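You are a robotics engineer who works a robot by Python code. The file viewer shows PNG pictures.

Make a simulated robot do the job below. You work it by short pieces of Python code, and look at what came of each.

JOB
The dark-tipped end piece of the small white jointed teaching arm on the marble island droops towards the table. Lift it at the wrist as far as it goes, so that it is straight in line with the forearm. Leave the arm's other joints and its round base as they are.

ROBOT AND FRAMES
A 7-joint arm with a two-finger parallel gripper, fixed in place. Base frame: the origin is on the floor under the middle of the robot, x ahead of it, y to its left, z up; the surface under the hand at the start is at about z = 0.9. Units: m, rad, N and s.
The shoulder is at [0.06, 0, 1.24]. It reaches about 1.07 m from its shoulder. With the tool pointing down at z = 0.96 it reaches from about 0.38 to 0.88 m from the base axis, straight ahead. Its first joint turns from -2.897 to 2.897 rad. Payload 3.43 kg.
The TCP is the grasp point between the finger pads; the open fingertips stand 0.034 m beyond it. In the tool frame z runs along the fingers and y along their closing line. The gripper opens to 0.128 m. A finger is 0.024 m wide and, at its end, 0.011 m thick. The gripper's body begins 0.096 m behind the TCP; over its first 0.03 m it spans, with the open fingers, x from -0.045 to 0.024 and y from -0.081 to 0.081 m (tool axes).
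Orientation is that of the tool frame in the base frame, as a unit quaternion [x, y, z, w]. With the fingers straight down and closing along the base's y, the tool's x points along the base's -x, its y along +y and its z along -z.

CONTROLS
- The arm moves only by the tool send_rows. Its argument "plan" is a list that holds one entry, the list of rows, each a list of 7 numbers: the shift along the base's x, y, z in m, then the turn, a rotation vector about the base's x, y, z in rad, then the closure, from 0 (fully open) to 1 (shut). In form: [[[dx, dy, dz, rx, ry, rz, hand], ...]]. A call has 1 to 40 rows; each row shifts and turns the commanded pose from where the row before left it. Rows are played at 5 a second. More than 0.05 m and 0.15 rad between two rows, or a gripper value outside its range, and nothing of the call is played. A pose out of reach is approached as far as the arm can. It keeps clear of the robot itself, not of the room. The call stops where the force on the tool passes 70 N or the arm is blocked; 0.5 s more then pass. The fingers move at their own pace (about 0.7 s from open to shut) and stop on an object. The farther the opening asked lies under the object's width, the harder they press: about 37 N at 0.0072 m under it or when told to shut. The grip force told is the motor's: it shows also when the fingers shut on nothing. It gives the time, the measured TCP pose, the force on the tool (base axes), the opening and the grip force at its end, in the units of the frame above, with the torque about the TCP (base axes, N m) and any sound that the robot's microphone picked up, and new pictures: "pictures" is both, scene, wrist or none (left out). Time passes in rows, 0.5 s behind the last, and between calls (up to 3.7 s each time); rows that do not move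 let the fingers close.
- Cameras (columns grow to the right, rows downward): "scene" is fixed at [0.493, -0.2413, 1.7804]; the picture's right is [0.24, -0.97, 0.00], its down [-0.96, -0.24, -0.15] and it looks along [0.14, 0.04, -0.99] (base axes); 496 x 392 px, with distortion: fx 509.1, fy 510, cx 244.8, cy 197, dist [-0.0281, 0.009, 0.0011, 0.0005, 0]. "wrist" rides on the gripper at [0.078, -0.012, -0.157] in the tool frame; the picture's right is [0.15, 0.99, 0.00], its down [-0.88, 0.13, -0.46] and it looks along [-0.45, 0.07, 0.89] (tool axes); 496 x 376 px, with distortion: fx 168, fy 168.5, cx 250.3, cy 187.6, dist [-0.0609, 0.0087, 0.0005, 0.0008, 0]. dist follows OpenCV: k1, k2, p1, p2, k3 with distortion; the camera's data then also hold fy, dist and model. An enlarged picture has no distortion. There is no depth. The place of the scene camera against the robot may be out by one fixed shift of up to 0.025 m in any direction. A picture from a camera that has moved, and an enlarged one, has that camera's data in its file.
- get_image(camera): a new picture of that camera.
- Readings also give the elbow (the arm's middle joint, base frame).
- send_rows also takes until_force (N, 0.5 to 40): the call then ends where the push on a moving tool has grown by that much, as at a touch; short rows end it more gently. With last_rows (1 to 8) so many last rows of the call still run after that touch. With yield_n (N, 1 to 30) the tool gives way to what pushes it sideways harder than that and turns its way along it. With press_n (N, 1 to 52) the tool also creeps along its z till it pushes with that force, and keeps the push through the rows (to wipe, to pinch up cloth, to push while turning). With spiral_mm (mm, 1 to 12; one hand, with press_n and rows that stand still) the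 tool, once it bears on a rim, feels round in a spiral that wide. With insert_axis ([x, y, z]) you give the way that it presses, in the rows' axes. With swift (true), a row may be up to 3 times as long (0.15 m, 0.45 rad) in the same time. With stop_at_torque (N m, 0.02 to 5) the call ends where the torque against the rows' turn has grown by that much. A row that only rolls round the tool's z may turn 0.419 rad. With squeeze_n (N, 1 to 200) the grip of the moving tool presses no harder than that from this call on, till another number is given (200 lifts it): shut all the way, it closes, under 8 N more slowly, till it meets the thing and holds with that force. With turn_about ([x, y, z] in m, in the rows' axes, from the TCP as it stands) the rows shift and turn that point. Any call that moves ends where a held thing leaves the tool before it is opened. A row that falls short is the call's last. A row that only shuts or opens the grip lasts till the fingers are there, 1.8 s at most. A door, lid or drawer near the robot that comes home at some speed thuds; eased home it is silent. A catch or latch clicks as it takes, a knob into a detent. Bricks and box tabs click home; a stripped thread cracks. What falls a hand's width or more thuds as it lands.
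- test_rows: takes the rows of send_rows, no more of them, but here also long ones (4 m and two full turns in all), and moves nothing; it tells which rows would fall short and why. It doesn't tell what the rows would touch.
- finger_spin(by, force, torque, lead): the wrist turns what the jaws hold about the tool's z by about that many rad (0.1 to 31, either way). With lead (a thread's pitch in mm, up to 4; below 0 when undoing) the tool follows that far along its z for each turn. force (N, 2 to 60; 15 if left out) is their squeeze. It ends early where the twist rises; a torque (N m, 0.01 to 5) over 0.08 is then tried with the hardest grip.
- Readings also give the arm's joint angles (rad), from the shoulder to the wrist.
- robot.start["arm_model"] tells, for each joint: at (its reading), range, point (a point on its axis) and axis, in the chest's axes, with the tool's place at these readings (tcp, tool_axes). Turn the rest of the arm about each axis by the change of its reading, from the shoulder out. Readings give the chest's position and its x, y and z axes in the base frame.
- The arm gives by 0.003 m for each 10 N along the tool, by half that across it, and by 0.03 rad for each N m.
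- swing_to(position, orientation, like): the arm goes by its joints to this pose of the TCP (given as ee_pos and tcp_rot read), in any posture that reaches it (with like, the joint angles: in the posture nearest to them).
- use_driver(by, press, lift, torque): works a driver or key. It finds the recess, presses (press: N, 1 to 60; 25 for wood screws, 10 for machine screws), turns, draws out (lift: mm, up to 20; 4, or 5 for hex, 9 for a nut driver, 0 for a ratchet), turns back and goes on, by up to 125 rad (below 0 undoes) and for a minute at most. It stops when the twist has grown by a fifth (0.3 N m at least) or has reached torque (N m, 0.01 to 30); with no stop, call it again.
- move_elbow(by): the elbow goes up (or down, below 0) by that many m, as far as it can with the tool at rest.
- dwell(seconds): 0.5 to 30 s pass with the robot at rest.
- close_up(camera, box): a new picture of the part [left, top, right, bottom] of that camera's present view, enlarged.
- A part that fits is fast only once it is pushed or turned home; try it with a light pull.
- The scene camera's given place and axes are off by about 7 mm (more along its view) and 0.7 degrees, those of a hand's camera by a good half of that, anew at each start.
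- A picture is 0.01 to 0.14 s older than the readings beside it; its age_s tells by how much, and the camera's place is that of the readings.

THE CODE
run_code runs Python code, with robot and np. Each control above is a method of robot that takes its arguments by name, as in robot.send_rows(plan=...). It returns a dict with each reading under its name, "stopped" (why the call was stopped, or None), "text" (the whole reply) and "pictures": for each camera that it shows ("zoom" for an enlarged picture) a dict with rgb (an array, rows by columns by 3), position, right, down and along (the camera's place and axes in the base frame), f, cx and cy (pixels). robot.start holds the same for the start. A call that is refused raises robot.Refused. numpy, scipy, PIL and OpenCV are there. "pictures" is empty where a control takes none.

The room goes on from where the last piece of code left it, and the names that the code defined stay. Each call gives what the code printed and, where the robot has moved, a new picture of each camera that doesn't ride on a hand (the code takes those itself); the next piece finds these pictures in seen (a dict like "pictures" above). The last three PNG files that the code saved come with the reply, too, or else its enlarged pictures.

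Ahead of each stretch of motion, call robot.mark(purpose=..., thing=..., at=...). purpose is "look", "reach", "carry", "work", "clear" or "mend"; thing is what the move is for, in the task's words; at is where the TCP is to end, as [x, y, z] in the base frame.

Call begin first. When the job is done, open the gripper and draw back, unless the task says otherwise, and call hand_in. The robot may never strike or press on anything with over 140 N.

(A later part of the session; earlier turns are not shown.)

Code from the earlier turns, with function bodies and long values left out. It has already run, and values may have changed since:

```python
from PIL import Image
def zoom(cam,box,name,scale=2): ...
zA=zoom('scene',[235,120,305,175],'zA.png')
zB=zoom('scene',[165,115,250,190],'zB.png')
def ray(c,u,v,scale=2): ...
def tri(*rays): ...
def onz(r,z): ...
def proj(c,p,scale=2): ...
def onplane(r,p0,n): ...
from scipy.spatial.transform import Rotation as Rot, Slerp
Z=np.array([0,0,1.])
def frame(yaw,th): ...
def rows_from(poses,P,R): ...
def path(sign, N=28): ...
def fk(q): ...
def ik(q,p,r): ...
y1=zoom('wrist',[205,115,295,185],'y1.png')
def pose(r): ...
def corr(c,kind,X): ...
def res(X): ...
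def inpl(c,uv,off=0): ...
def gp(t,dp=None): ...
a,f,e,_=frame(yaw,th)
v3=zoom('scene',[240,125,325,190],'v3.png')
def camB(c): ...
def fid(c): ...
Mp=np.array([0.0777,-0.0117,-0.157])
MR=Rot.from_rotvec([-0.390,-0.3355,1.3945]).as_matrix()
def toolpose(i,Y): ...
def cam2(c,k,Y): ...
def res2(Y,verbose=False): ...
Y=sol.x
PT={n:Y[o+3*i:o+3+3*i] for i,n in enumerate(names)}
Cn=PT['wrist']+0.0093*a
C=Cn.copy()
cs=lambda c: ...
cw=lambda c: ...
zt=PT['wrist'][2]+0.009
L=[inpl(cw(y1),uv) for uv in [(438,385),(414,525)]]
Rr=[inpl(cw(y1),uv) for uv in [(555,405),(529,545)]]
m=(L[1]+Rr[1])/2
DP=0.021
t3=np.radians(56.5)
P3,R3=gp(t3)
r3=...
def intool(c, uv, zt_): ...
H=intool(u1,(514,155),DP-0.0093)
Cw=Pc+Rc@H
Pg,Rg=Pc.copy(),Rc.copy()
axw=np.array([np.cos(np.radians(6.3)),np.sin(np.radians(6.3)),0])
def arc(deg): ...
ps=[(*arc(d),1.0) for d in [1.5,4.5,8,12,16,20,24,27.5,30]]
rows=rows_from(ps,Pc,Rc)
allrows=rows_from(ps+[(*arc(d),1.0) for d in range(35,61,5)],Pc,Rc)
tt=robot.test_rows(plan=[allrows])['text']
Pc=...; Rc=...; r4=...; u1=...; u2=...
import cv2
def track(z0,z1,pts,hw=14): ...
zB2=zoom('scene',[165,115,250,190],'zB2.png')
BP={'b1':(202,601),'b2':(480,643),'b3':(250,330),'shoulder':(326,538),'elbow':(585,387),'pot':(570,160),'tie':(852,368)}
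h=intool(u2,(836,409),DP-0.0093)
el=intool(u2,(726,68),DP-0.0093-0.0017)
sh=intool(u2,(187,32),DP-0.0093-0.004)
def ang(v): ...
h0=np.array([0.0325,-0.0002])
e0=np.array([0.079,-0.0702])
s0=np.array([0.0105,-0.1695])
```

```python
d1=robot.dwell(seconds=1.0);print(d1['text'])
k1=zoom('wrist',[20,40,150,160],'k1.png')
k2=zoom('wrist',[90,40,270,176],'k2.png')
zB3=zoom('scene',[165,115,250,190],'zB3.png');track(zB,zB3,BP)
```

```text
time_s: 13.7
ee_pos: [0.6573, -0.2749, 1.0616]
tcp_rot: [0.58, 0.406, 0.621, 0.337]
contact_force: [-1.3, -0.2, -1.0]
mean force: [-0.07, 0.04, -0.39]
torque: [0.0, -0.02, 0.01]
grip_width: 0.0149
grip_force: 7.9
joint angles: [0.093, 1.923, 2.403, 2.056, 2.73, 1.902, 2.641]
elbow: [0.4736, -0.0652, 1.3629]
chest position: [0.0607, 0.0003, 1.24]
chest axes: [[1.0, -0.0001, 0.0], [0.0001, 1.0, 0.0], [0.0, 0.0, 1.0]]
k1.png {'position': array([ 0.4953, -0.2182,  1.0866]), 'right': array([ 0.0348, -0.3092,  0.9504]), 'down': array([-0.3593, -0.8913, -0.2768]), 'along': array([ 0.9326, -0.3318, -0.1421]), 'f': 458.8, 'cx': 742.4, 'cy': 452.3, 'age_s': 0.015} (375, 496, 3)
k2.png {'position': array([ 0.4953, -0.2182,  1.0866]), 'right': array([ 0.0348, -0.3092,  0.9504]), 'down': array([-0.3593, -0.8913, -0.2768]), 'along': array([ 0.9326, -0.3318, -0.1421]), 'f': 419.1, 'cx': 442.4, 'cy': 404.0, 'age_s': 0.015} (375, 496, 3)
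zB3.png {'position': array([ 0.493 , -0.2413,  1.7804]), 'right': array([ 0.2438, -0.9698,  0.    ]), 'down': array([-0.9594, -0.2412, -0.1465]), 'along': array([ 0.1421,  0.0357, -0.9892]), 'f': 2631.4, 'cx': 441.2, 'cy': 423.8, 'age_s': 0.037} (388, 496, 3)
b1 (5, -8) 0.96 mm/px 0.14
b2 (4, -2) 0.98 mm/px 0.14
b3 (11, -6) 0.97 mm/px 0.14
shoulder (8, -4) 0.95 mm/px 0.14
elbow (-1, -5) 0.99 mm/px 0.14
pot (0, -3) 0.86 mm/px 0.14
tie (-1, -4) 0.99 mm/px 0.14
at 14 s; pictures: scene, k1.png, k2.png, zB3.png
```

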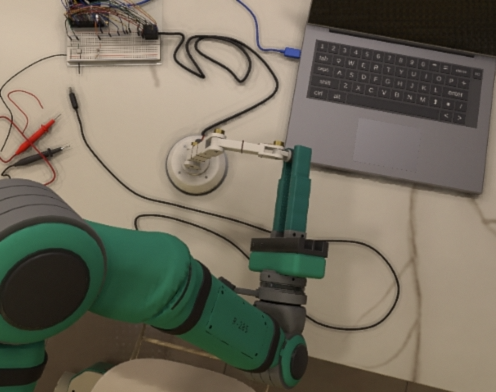

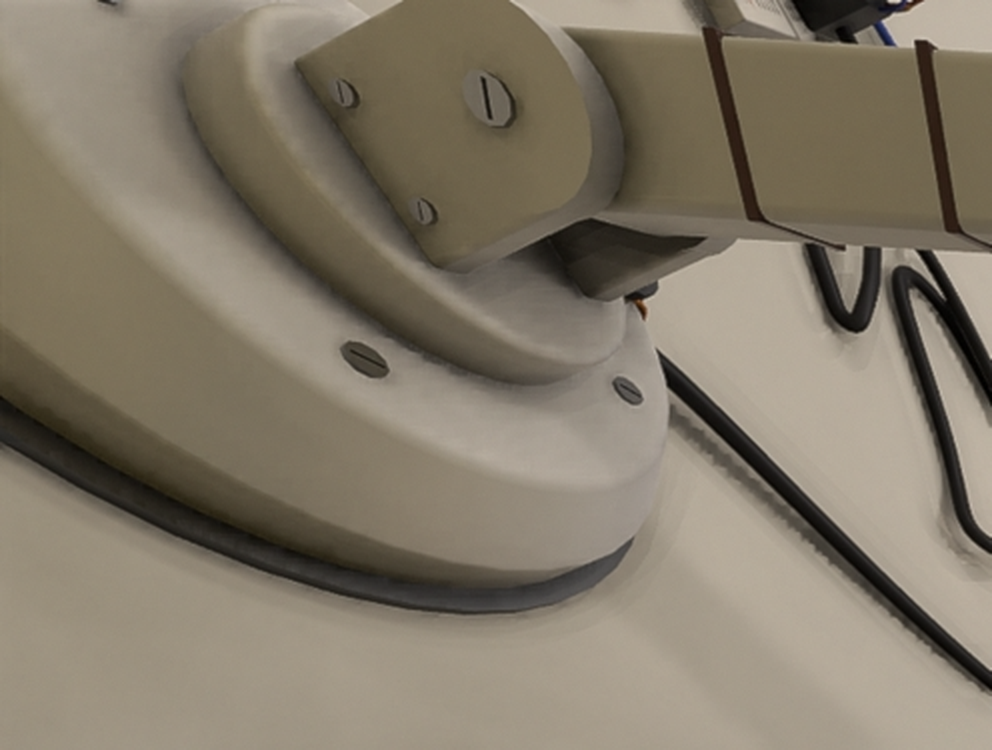

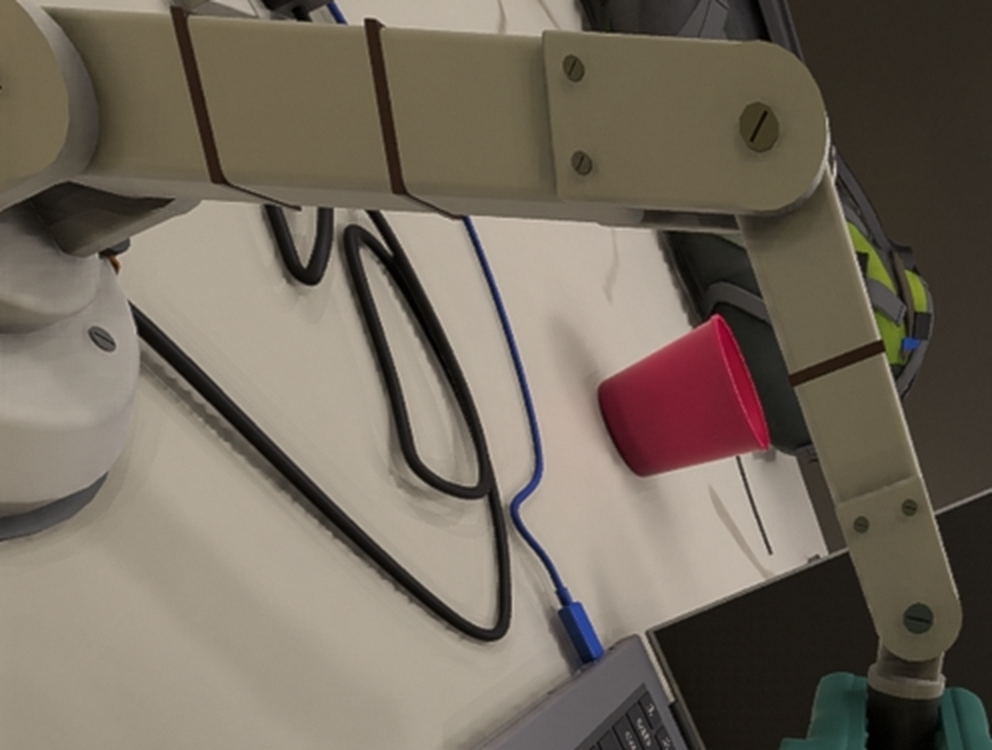

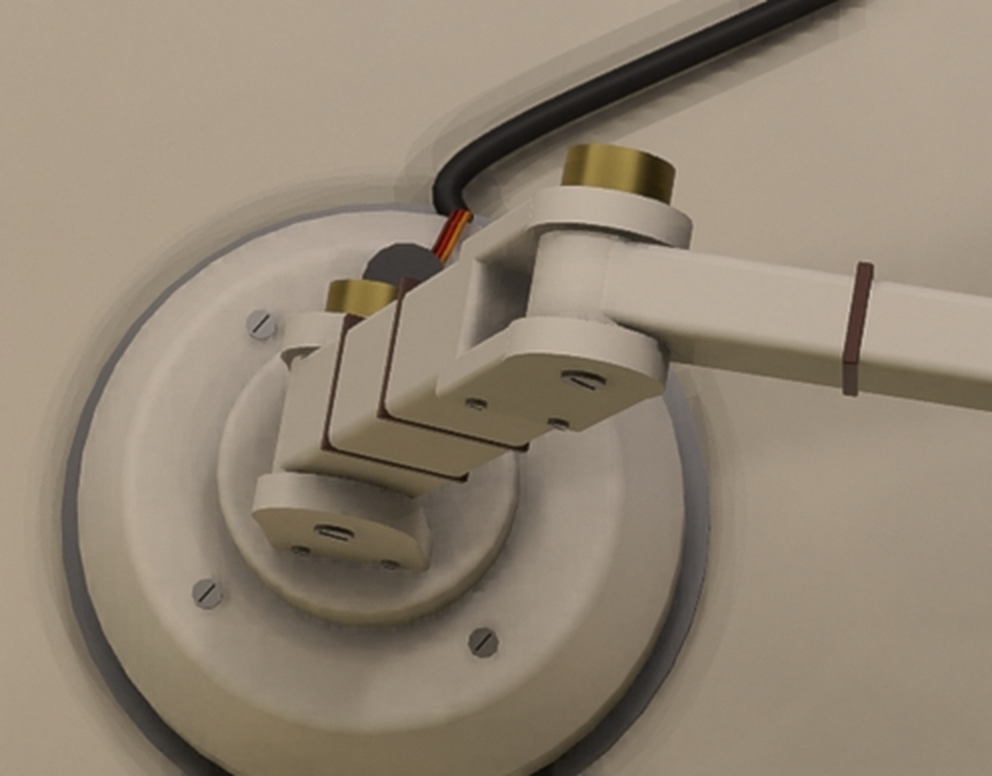

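```python
ps=[]
degs=[31.5,34,37,40,43,46,49,51.5,53.5,55]
for i,d in enumerate(degs):
    p,R=arc(d); ps.append((p-Z*0.0008*min(1,(i+1)/2),R,1.0))
rows=rows_from(ps,Pc,Rc)
robot.mark(purpose='work',thing='dark-tipped end piece of the teaching arm',at=[float(x) for x in ps[-1][0]])
r5=robot.send_rows(plan=[rows],stop_at_torque=0.25,pictures='wrist'); print(r5['text']); Pc,Rc=ps[-1][:2]
print(Pc,Rot.from_matrix(Rc).as_quat())
m1=zoom('wrist',[165,25,345,205],'m1.png')
zB4=zoom('scene',[165,115,250,190],'zB4.png');track(zB,zB4,BP)
m3=zoom('scene',[240,125,325,190],'m3.png');track(v3,m3,{'screw':(425,406),'pot':(400,205),'small':(250,378)})
```

```text
time_s: 16.1
ee_pos: [0.6588, -0.2781, 1.0741]
tcp_rot: [0.478, 0.521, 0.533, 0.465]
contact_force: [-0.9, -0.2, -1.3]
torque: [0.0, 0.04, 0.0]
grip_width: 0.0149
grip_force: 7.3
joint angles: [0.009, 1.866, 2.281, 2.061, 2.819, 1.941, 2.339]
elbow: [0.4813, -0.0361, 1.3383]
joints allow a turn about the tool's z of: [0.873, -5.411]
chest position: [0.0607, 0.0003, 1.24]
chest axes: [[1.0, -0.0001, 0.0001], [0.0001, 1.0, 0.0], [-0.0001, 0.0, 1.0]]
[ 0.6593 -0.2778  1.0732] [0.4785 0.5199 0.533  0.4654]
m1.png {'position': array([ 0.4936, -0.2174,  1.0646]), 'right': array([-0.0118,  0.1214,  0.9926]), 'down': array([-0.3542, -0.9288,  0.1094]), 'along': array([ 0.9351, -0.3503,  0.0539]), 'f': 328.1, 'cx': 238.4, 'cy': 340.6, 'age_s': 0.041} (375, 496, 3)
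zB4.png {'position': array([ 0.493 , -0.2413,  1.7804]), 'right': array([ 0.2438, -0.9698,  0.    ]), 'down': array([-0.9594, -0.2412, -0.1465]), 'along': array([ 0.1421,  0.0357, -0.9892]), 'f': 2631.4, 'cx': 441.2, 'cy': 423.8, 'age_s': 0.03} (388, 496, 3)
b1 (5, -8) 0.97 mm/px 0.14
b2 (4, -1) 0.99 mm/px 0.14
b3 (11, -6) 0.98 mm/px 0.14
shoulder (7, -4) 0.98 mm/px 0.14
elbow (2, -4) 0.99 mm/px 0.14
pot (2, -2) 0.9 mm/px 0.14
tie (2, -3) 0.99 mm/px 0.14
m3.png {'position': array([ 0.493 , -0.2413,  1.7804]), 'right': array([ 0.2438, -0.9698,  0.    ]), 'down': array([-0.9594, -0.2412, -0.1465]), 'along': array([ 0.1421,  0.0357, -0.9892]), 'f': 2966.1, 'cx': 28.1, 'cy': 424.0, 'age_s': 0.03} (388, 496, 3)
screw (-6, -13) 0.66 mm/px 0.13
pot (2, 0) 1.0 mm/px 0.13
small (1, -1) 0.99 mm/px 0.13
at 16 s; pictures: scene, m1.png, zB4.png, m3.png
```

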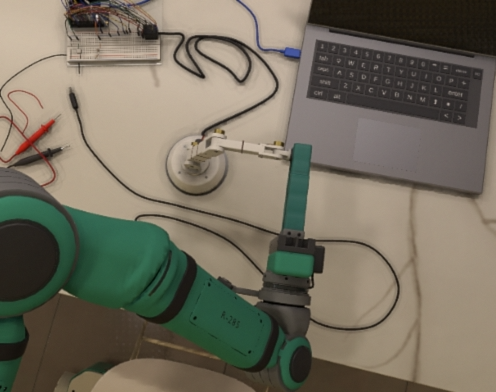

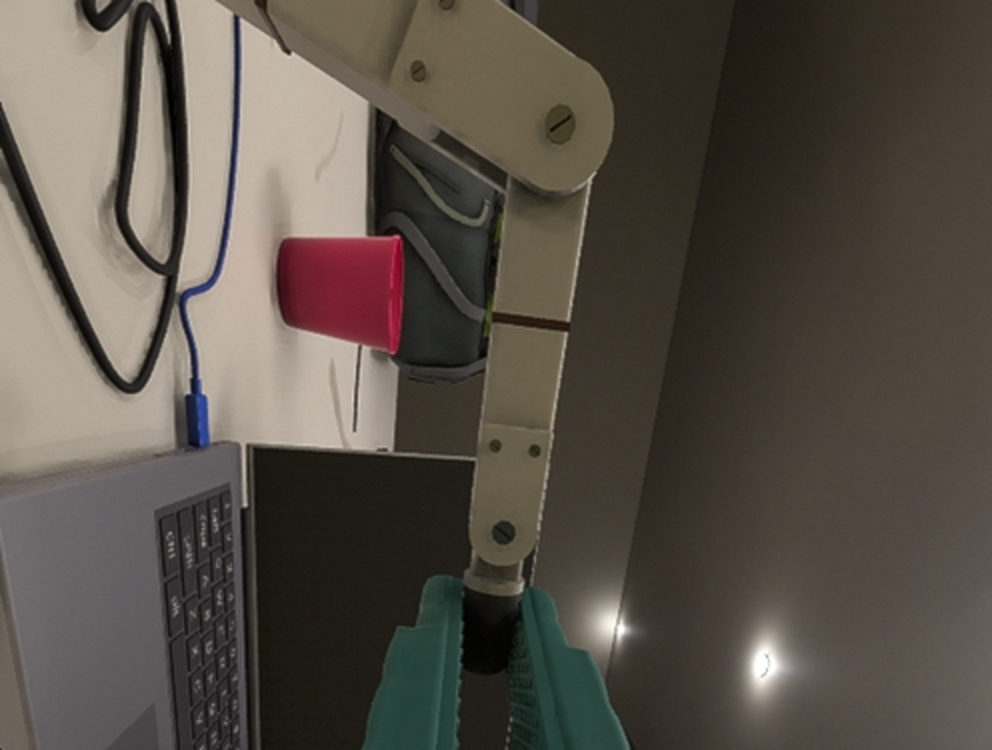

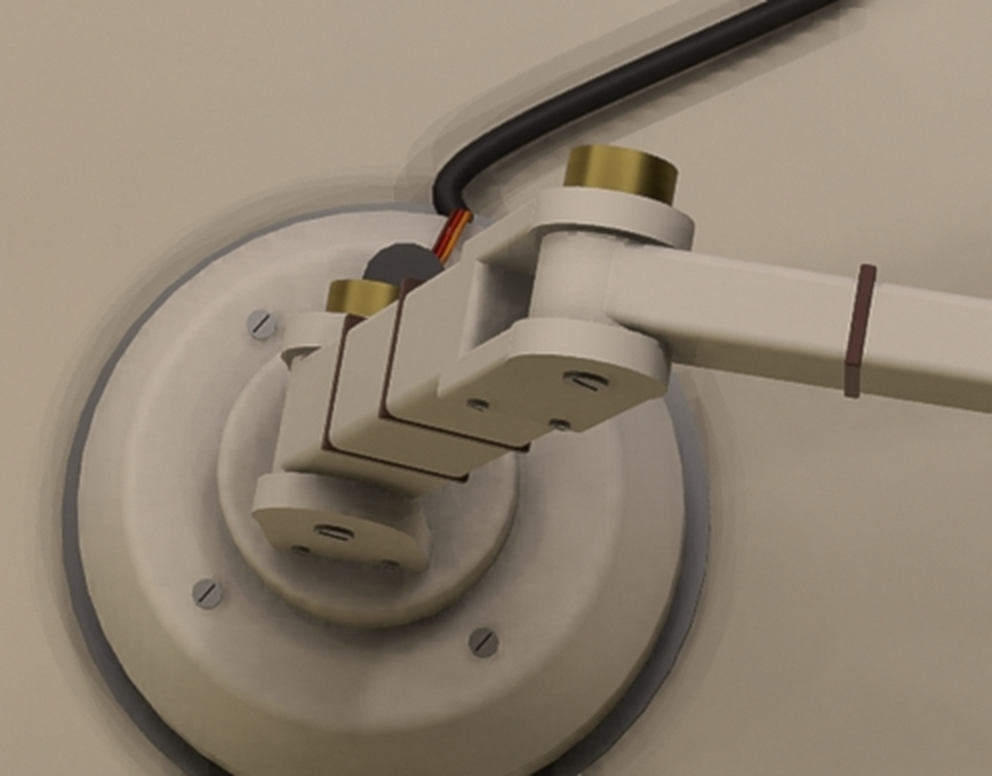

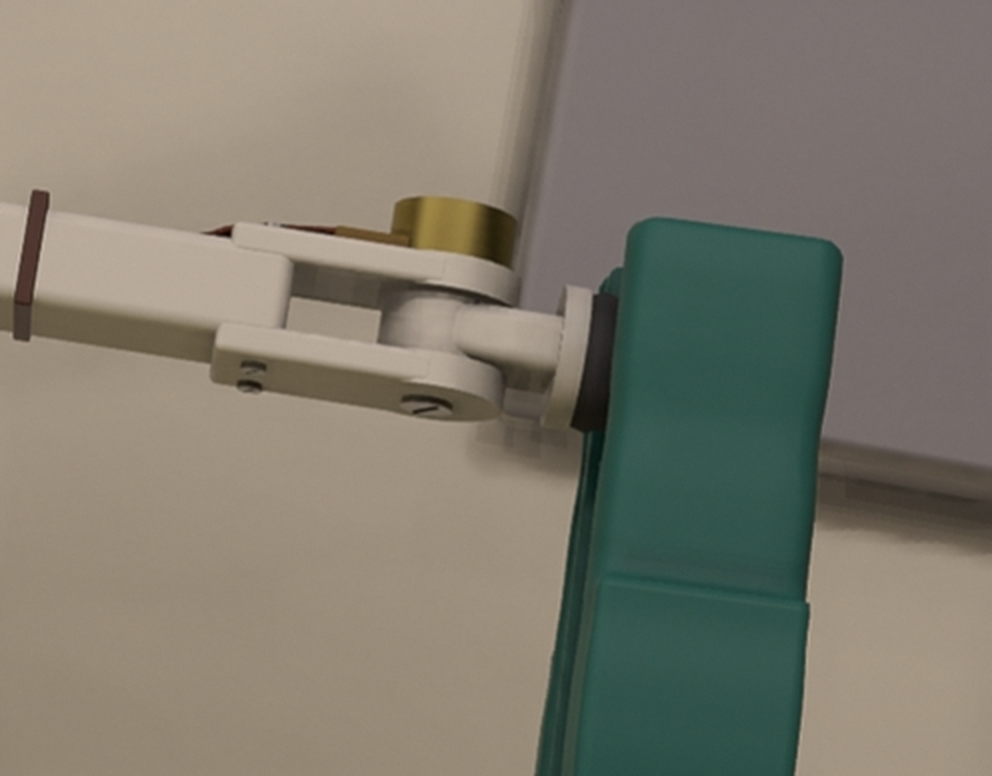

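```python
n1=zoom('wrist',[205,135,305,210],'n1.png')
h=intool(m1,(503,532),DP-0.0093);el=intool(m1,(560,123),DP-0.0093-0.0017)
print(h,el,'forearm',ang(el-h),'screws',ang((intool(m1,(495,445),DP-0.009)+intool(m1,(534,451),DP-0.009))/2-h))
```

```text
n1.png {'position': array([ 0.4936, -0.2174,  1.0646]), 'right': array([-0.0118,  0.1214,  0.9926]), 'down': array([-0.3542, -0.9288,  0.1094]), 'along': array([ 0.9351, -0.3503,  0.0539]), 'f': 823.2, 'cx': 224.6, 'cy': 262.5, 'age_s': 0.041} (375, 496, 3)
[ 0.033  -0.0003  0.0117] [ 0.1163 -0.0023  0.01  ] forearm 1.3894617975239447 screws 1.364822062198066
at 16 s; pictures: n1.png
```

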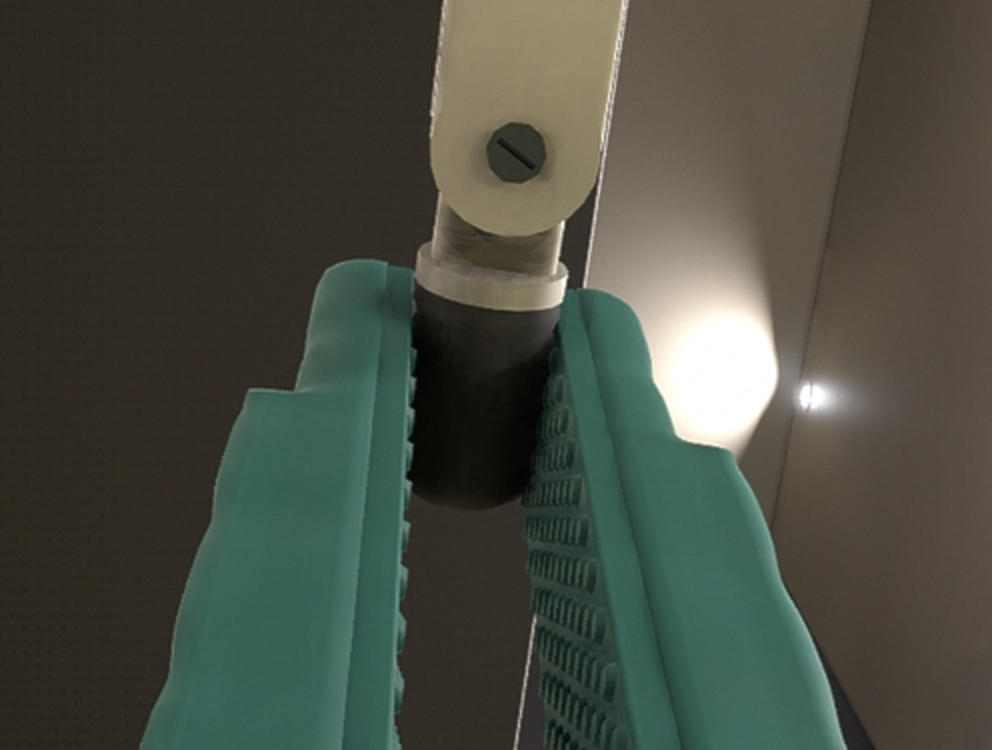

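```python
ps=[]
for d in [55.8,56.6,57.3,57.3,57.3,57.3]:
    p,R=arc(d); ps.append((p-Z*0.0009,R,1.0))
rows=rows_from(ps,Pc,Rc)
robot.mark(purpose='work',thing='dark-tipped end piece of the teaching arm',at=[float(x) for x in ps[-1][0]])
r6=robot.send_rows(plan=[rows],stop_at_torque=0.15,pictures='wrist'); print(r6['text']); Pc,Rc=ps[-1][:2]
print(Pc,Rot.from_matrix(Rc).as_quat())
m2=zoom('wrist',[165,25,345,205],'m2.png')
n2=zoom('wrist',[205,135,305,210],'n2.png')
zB5=zoom('scene',[165,115,250,190],'zB5.png');track(zB,zB5,BP)
track(m1,m2,{'elbow':(560,123),'tie':(532,322),'screws':(515,448),'hinge':(503,532)},hw=12)
track(n1,n2,{'hinge':(516,153),'collar':(490,280),'end':(470,500),'lf':(330,275),'rf':(620,305)})
```

```text
time_s: 17.4
ee_pos: [0.6589, -0.2787, 1.0759]
tcp_rot: [0.47, 0.529, 0.525, 0.474]
contact_force: [-0.2, 0.0, -1.9]
mean force: [-0.22, -0.17, -0.38]
torque: [-0.03, 0.03, 0.01]
grip_width: 0.0149
grip_force: 8.0
joint angles: [0.003, 1.859, 2.272, 2.059, 2.826, 1.946, 2.314]
elbow: [0.4836, -0.0332, 1.338]
joints allow a turn about the tool's z of: [0.873, -5.236]
chest position: [0.0607, 0.0003, 1.24]
chest axes: [[1.0, -0.0001, 0.0], [0.0001, 1.0, 0.0], [0.0, 0.0, 1.0]]
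[ 0.6593 -0.2778  1.0744] [0.468  0.5294 0.5236 0.476 ]
m2.png {'position': array([ 0.4945, -0.2183,  1.0621]), 'right': array([-0.0204,  0.1546,  0.9877]), 'down': array([-0.3547, -0.9248,  0.1374]), 'along': array([ 0.9348, -0.3477,  0.0737]), 'f': 328.1, 'cx': 238.4, 'cy': 340.6, 'age_s': 0.037} (375, 496, 3)
n2.png {'position': array([ 0.4945, -0.2183,  1.0621]), 'right': array([-0.0204,  0.1546,  0.9877]), 'down': array([-0.3547, -0.9248,  0.1374]), 'along': array([ 0.9348, -0.3477,  0.0737]), 'f': 823.2, 'cx': 224.6, 'cy': 262.5, 'age_s': 0.037} (375, 496, 3)
zB5.png {'position': array([ 0.493 , -0.2413,  1.7804]), 'right': array([ 0.2438, -0.9698,  0.    ]), 'down': array([-0.9594, -0.2412, -0.1465]), 'along': array([ 0.1421,  0.0357, -0.9892]), 'f': 2631.4, 'cx': 441.2, 'cy': 423.8, 'age_s': 0.026} (388, 496, 3)
b1 (5, -8) 0.97 mm/px 0.14
b2 (4, -1) 0.99 mm/px 0.14
b3 (11, -6) 0.97 mm/px 0.14
shoulder (8, -4) 0.97 mm/px 0.14
elbow (3, -5) 0.99 mm/px 0.14
pot (3, -3) 0.9 mm/px 0.14
tie (3, -3) 0.99 mm/px 0.14
elbow (16, 3) 0.98 mm/px 1.14
tie (12, 2) 0.98 mm/px 1.14
screws (3, 1) 0.96 mm/px 1.14
hinge (0, 0) 0.99 mm/px 1.14
hinge (0, 0) 0.97 mm/px 0.46
collar (-1, 0) 0.99 mm/px 0.46
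end (1, 0) 1.0 mm/px 0.46
lf (0, 0) 1.0 mm/px 0.46
rf (0, 0) 1.0 mm/px 0.46
at 17 s; pictures: scene, m2.png, n2.png, zB5.png
```

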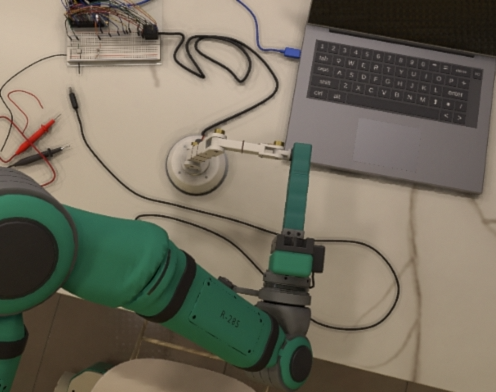

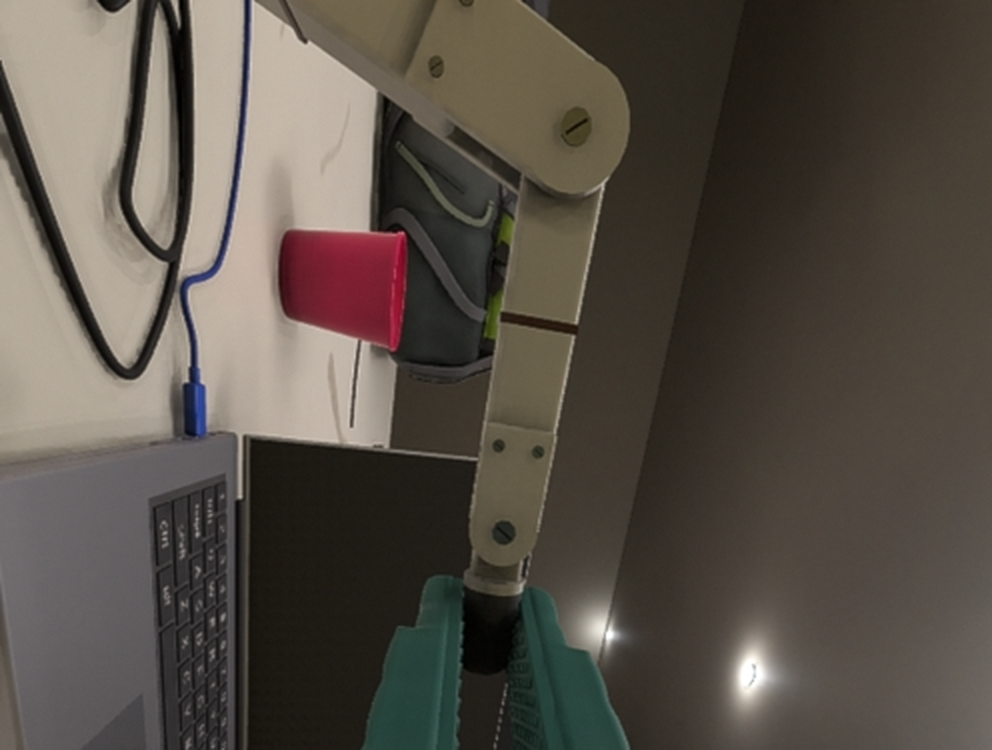

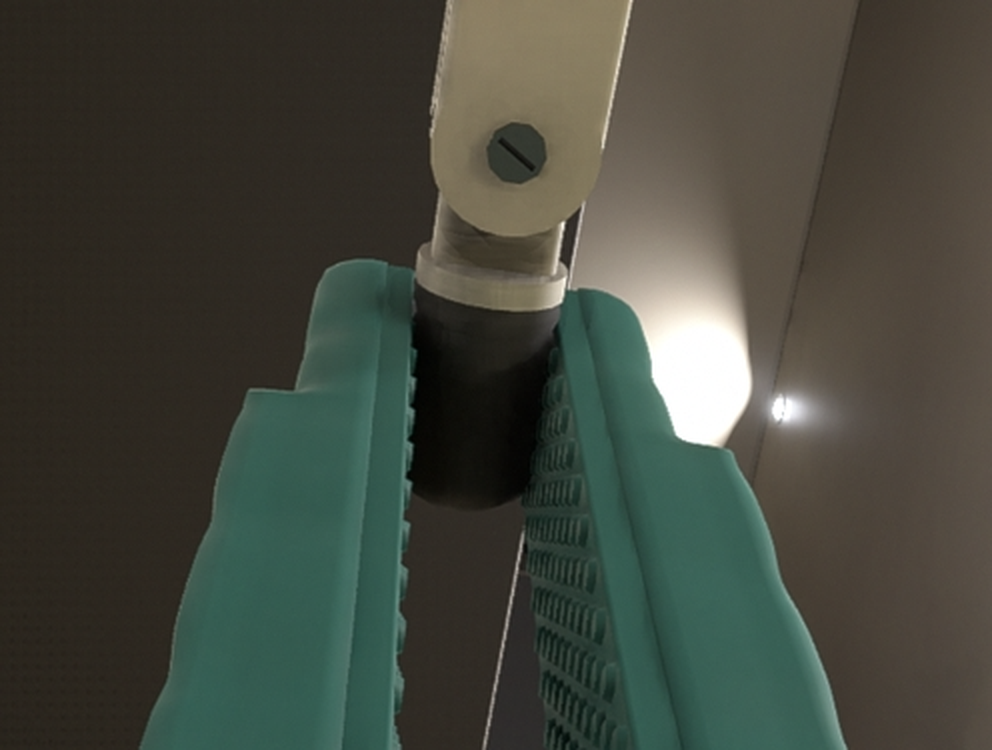

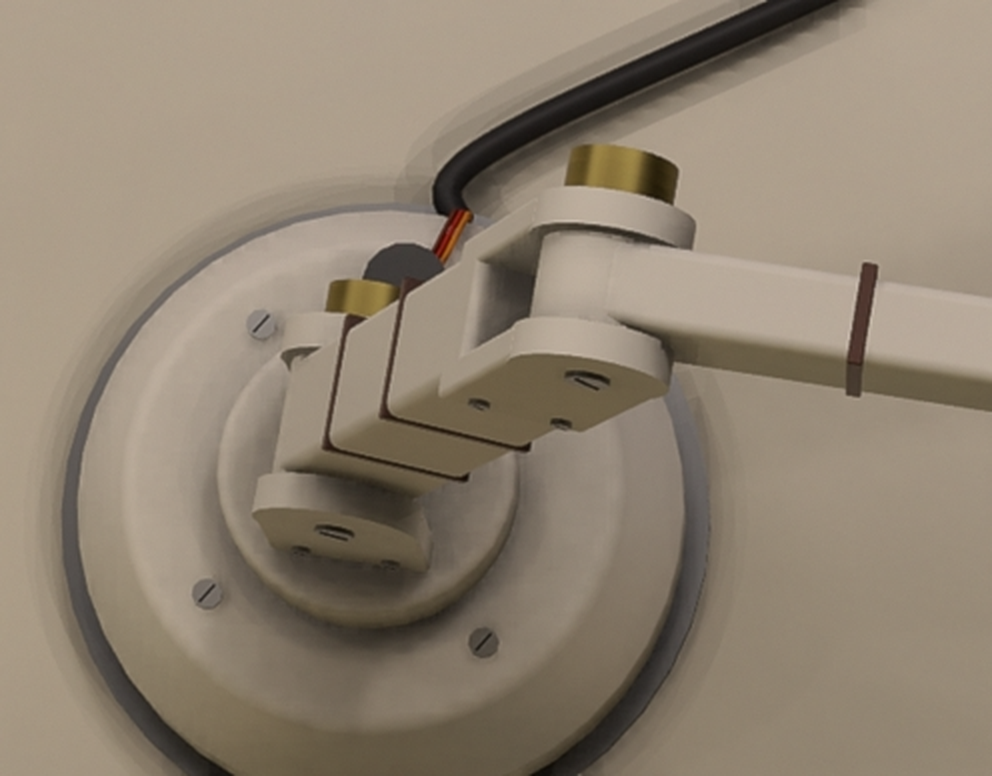

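```python
h=intool(m2,(503,532),DP-0.0093);el=intool(m2,(576,126),DP-0.0093-0.0017);print('forearm before',ang(el-h))
ps=[]
for d in [58.1,58.9,58.9,58.9,58.9]:
    p,R=arc(d); ps.append((p-Z*0.0011,R,1.0))
rows=rows_from(ps,Pc,Rc)
robot.mark(purpose='work',thing='dark-tipped end piece of the teaching arm',at=[float(x) for x in ps[-1][0]])
r7=robot.send_rows(plan=[rows],stop_at_torque=0.12,pictures='wrist'); print(r7['text']); Pc,Rc=ps[-1][:2]
print(Pc,Rot.from_matrix(Rc).as_quat())
m4=zoom('wrist',[165,25,345,205],'m4.png')
n4=zoom('wrist',[205,135,305,210],'n4.png')
zB6=zoom('scene',[165,115,250,190],'zB6.png');track(zB,zB6,BP)
track(m2,m4,{'elbow':(576,126),'tie':(540,323),'screws':(518,449),'hinge':(503,532),'lamp':(751,675)},hw=12)
track(n2,n4,{'hinge':(516,153),'collar':(490,280),'end':(470,500),'lf':(330,275),'rf':(620,305)})
```

```text
forearm before -0.8591541747708054
time_s: 18.5
ee_pos: [0.6592, -0.2779, 1.0766]
tcp_rot: [0.461, 0.535, 0.518, 0.483]
contact_force: [0.4, -1.2, -0.4]
mean force: [0.33, 0.12, 0.28]
torque: [0.02, 0.06, -0.05]
grip_width: 0.0149
grip_force: 7.4
joint angles: [-0.002, 1.855, 2.267, 2.063, 2.834, 1.948, 2.29]
elbow: [0.4864, -0.0326, 1.3405]
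joints allow a turn about the tool's z of: [0.873, -5.236]
chest position: [0.0607, 0.0003, 1.24]
chest axes: [[1.0, -0.0001, 0.0001], [0.0001, 1.0, 0.0], [-0.0001, 0.0, 1.0]]
[ 0.6593 -0.2778  1.0752] [0.4605 0.5359 0.5169 0.4833]
m4.png {'position': array([ 0.4956, -0.2182,  1.0618]), 'right': array([-0.0256,  0.1844,  0.9825]), 'down': array([-0.3567, -0.9198,  0.1634]), 'along': array([ 0.9338, -0.3463,  0.0893]), 'f': 328.1, 'cx': 238.4, 'cy': 340.6, 'age_s': 0.034} (375, 496, 3)
n4.png {'position': array([ 0.4956, -0.2182,  1.0618]), 'right': array([-0.0256,  0.1844,  0.9825]), 'down': array([-0.3567, -0.9198,  0.1634]), 'along': array([ 0.9338, -0.3463,  0.0893]), 'f': 823.2, 'cx': 224.6, 'cy': 262.5, 'age_s': 0.034} (375, 496, 3)
zB6.png {'position': array([ 0.493 , -0.2413,  1.7804]), 'right': array([ 0.2438, -0.9698,  0.    ]), 'down': array([-0.9594, -0.2412, -0.1465]), 'along': array([ 0.1421,  0.0357, -0.9892]), 'f': 2631.4, 'cx': 441.2, 'cy': 423.8, 'age_s': 0.023} (388, 496, 3)
b1 (5, -8) 0.97 mm/px 0.14
b2 (4, -1) 0.99 mm/px 0.14
b3 (11, -6) 0.98 mm/px 0.14
shoulder (8, -4) 0.98 mm/px 0.14
elbow (-2, -6) 0.98 mm/px 0.14
pot (0, -3) 0.86 mm/px 0.14
tie (-1, -3) 0.99 mm/px 0.14
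elbow (14, 3) 0.98 mm/px 1.14
tie (1, 0) 0.98 mm/px 1.14
screws (3, 0) 0.97 mm/px 1.14
hinge (0, 0) 1.0 mm/px 1.14
lamp (-11, 6) 0.99 mm/px 1.14
hinge (0, 0) 0.99 mm/px 0.46
collar (0, 0) 1.0 mm/px 0.46
end (-1, 0) 1.0 mm/px 0.46
lf (0, 0) 1.0 mm/px 0.46
rf (-2, 5) 0.81 mm/px 0.46
at 19 s; pictures: scene, m4.png, n4.png, zB6.png
```

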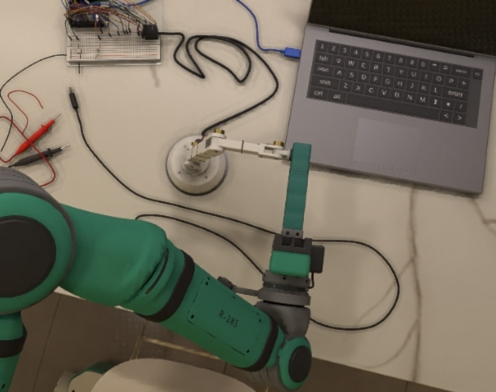

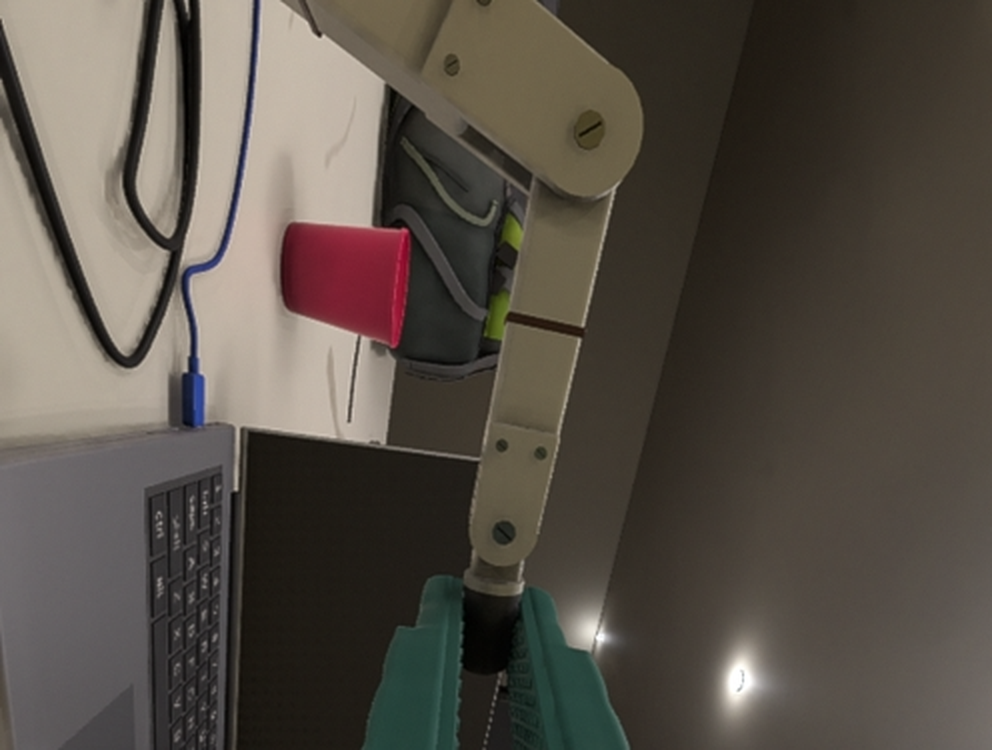

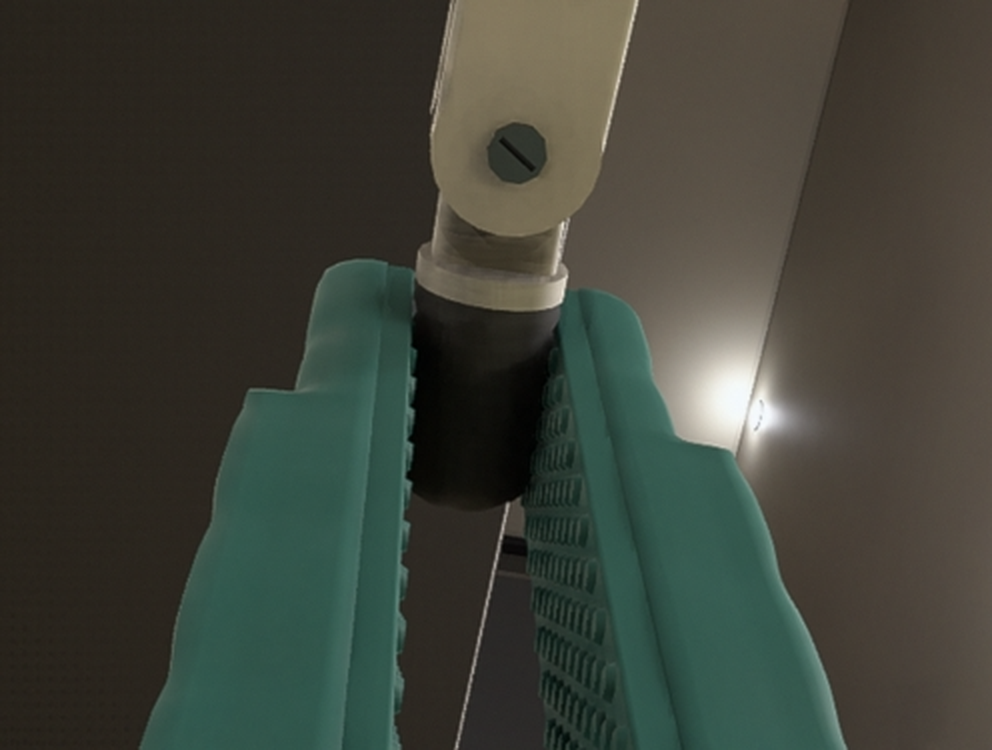

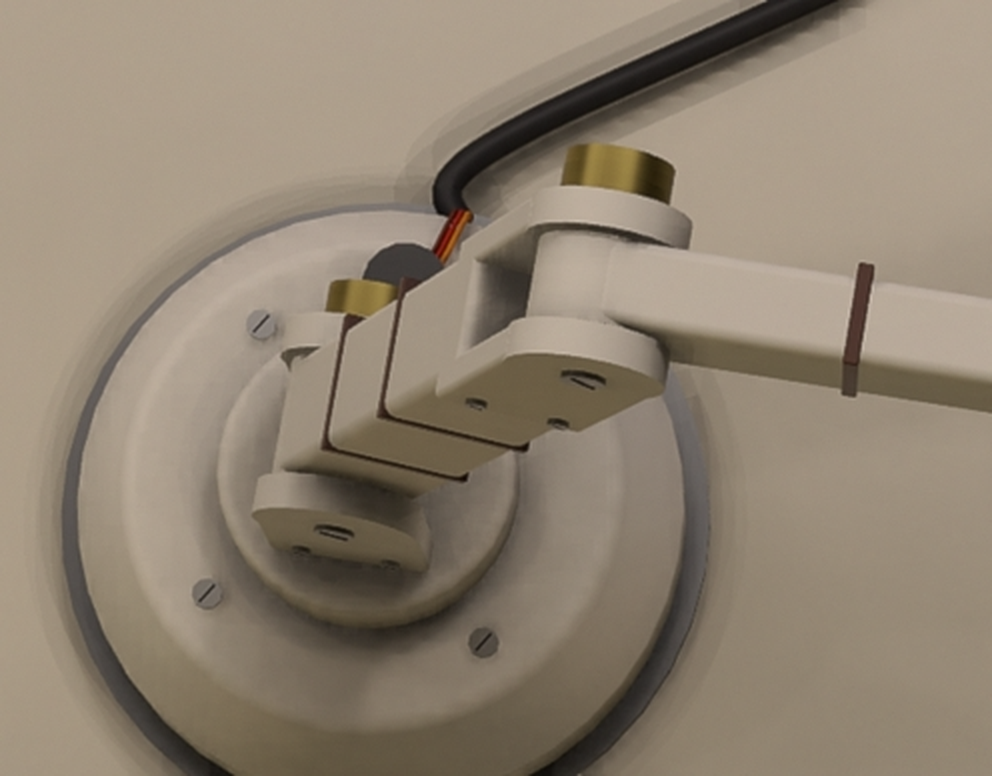

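```python
def rect(c,zt_,name=None,xr=(-0.025,0.135),yr=(-0.03,0.03),res_=0.00015):
    cc=dict(c);cc['position']=Mp.copy();cc['right'],cc['down'],cc['along']=MR.T;cc=corr(cc,'w',Y)
    xs=np.arange(xr[1],xr[0],-res_);ys=np.arange(yr[1],yr[0],-res_)
    XX,YY=np.meshgrid(xs,ys);Pn=np.stack([XX,YY,np.full_like(XX,zt_)],-1)-cc['position']
    d=Pn@cc['along'];u=Pn@cc['right']/d*c['f']+c['cx'];v=Pn@cc['down']/d*c['f']+c['cy']
    return cv2.remap(c['rgb'],u.astype(np.float32),v.astype(np.float32),cv2.INTER_CUBIC)
ims=[rect(c,DP-0.005) for c in (m1,m2,m4)]
Image.fromarray(np.vstack(ims)).save('rect.png')
for c,e_ in ((m1,(560,123)),(m2,(576,126)),(m4,(590,129))):
    h=intool(c,(503,532),DP-0.0093);el=intool(c,e_,DP-0.0093-0.0017);print('forearm vs tool',ang(el-h))
h=intool(n4,(516.5,153),DP-0.0093)
col=(intool(n4,(416,262),DP)+intool(n4,(568,281),DP))/2
print(h,col,'collar dir',ang(h-col), 'pads mid',ang(h-np.array([0,0,0])),(intool(n4,(414,268),0.0344)+intool(n4,(563,291),0.0344))/2)
for r in (r3,r4,r5,r6,r7): print(r['torque'],r.get('mean force'))
```

```text
forearm vs tool 1.3894617975239447
forearm vs tool -0.8591541747708054
forearm vs tool -2.8418223176175985
[ 0.0328 -0.      0.0117] [0.0168 0.0001 0.021 ] collar dir 0.56741021793461 pads mid 0.016463437412635274 [0.0115 0.0009 0.0344]
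[-0.01, 0.0, -0.03] [0.05, -0.18, 0.01]
[-0.01, 0.0, 0.01] None
[0.0, 0.04, 0.0] None
[-0.03, 0.03, 0.01] [-0.22, -0.17, -0.38]
[0.02, 0.06, -0.05] [0.33, 0.12, 0.28]
at 19 s; pictures: rect.png
```

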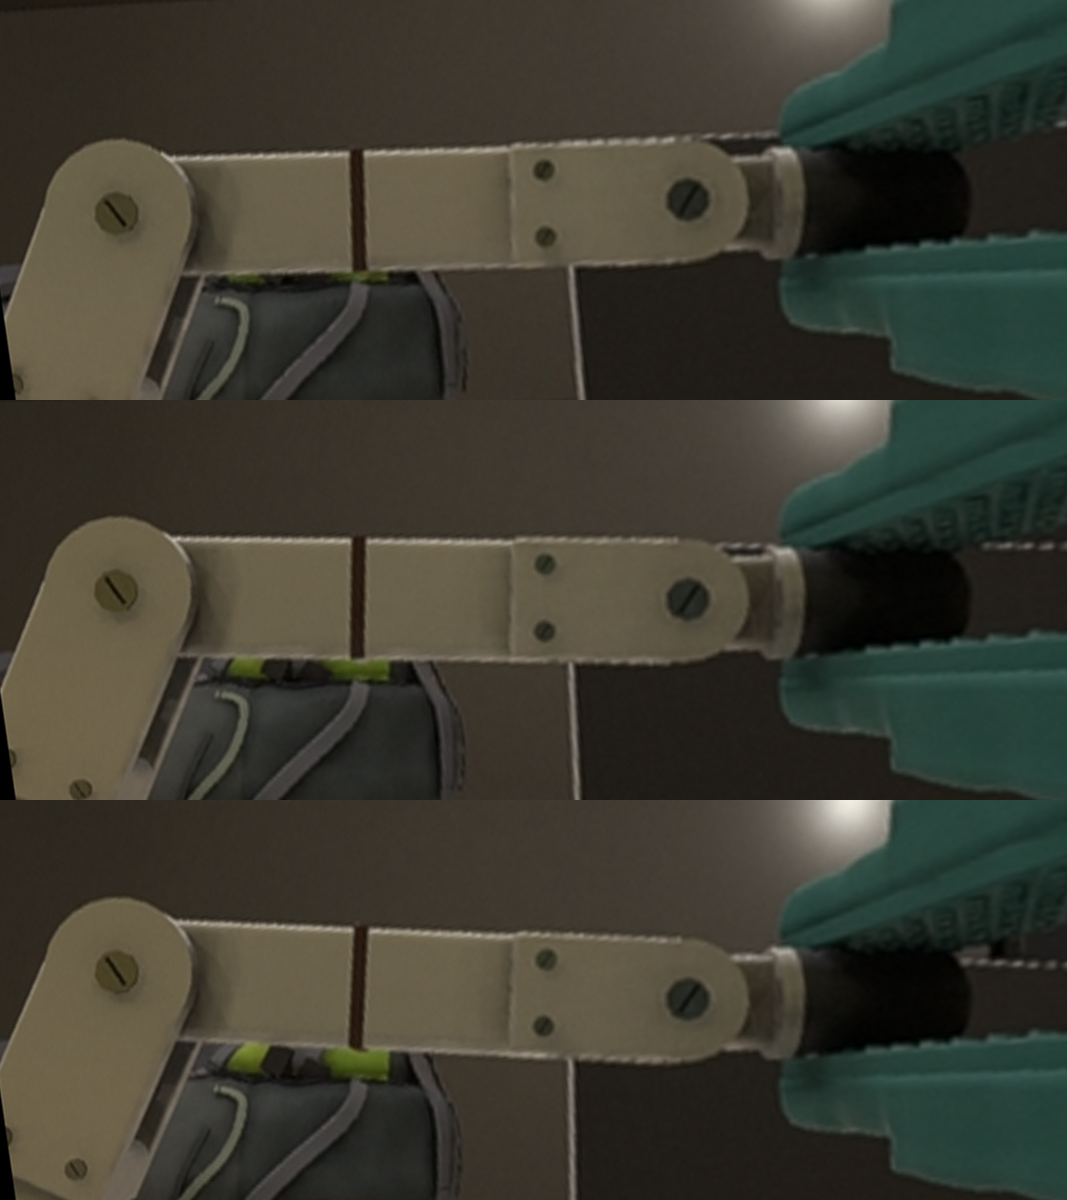

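```python
ps=[]
for d in [59.6,60.3,60.9,60.9,60.9,60.9]:
    p,R=arc(d); ps.append((p-Z*0.0011,R,1.0))
rows=rows_from(ps,Pc,Rc)
robot.mark(purpose='work',thing='dark-tipped end piece of the teaching arm',at=[float(x) for x in ps[-1][0]])
r8=robot.send_rows(plan=[rows],stop_at_torque=0.1,pictures='wrist'); print(r8['text']); Pc,Rc=ps[-1][:2]
print(Pc,Rot.from_matrix(Rc).as_quat())
m5=zoom('wrist',[165,25,345,205],'m5.png')
n5=zoom('wrist',[205,135,305,210],'n5.png')
zB7=zoom('scene',[165,115,250,190],'zB7.png');track(zB,zB7,BP)
track(m4,m5,{'elbow':(590,129),'screws':(521,449),'hinge':(503,532),'lamp':(740,681)},hw=12)
track(n4,n5,{'hinge':(516,153),'collar':(490,280),'end':(470,500),'lf':(330,275)})
```

```text
time_s: 19.8
ee_pos: [0.6585, -0.279, 1.0765]
tcp_rot: [0.452, 0.543, 0.509, 0.492]
contact_force: [0.0, 0.2, -0.8]
mean force: [0.29, 0.0, -0.09]
torque: [0.02, 0.04, 0.04]
grip_width: 0.0149
grip_force: 7.9
joint angles: [0.016, 1.88, 2.292, 2.065, 2.806, 1.936, 2.225]
elbow: [0.4825, -0.0374, 1.346]
joints allow a turn about the tool's z of: [1.047, -5.236]
chest position: [0.0607, 0.0003, 1.24]
chest axes: [[1.0, -0.0001, 0.0001], [0.0001, 1.0, 0.0], [-0.0001, 0.0, 1.0]]
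[ 0.6593 -0.2777  1.0763] [0.4511 0.5438 0.5084 0.4922]
m5.png {'position': array([ 0.4941, -0.218 ,  1.0586]), 'right': array([-0.026 ,  0.2187,  0.9755]), 'down': array([-0.3598, -0.9125,  0.1951]), 'along': array([ 0.9326, -0.3459,  0.1023]), 'f': 328.1, 'cx': 238.4, 'cy': 340.6, 'age_s': 0.03} (375, 496, 3)
n5.png {'position': array([ 0.4941, -0.218 ,  1.0586]), 'right': array([-0.026 ,  0.2187,  0.9755]), 'down': array([-0.3598, -0.9125,  0.1951]), 'along': array([ 0.9326, -0.3459,  0.1023]), 'f': 823.2, 'cx': 224.6, 'cy': 262.5, 'age_s': 0.03} (375, 496, 3)
zB7.png {'position': array([ 0.493 , -0.2413,  1.7804]), 'right': array([ 0.2438, -0.9698,  0.    ]), 'down': array([-0.9594, -0.2412, -0.1465]), 'along': array([ 0.1421,  0.0357, -0.9892]), 'f': 2631.4, 'cx': 441.2, 'cy': 423.8, 'age_s': 0.02} (388, 496, 3)
b1 (5, -8) 0.96 mm/px 0.14
b2 (4, -1) 0.98 mm/px 0.14
b3 (12, -7) 0.97 mm/px 0.14
shoulder (8, -4) 0.97 mm/px 0.14
elbow (-2, -6) 0.99 mm/px 0.14
pot (0, -3) 0.85 mm/px 0.14
tie (-1, -3) 0.99 mm/px 0.14
elbow (14, 4) 0.98 mm/px 1.14
screws (3, 1) 0.96 mm/px 1.14
hinge (0, 0) 1.0 mm/px 1.14
lamp (-10, 8) 0.99 mm/px 1.14
hinge (0, 0) 0.98 mm/px 0.46
collar (0, 0) 1.0 mm/px 0.46
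end (-16, -1) 0.95 mm/px 0.46
lf (0, 0) 1.0 mm/px 0.46
at 20 s; pictures: scene, m5.png, n5.png, zB7.png
```

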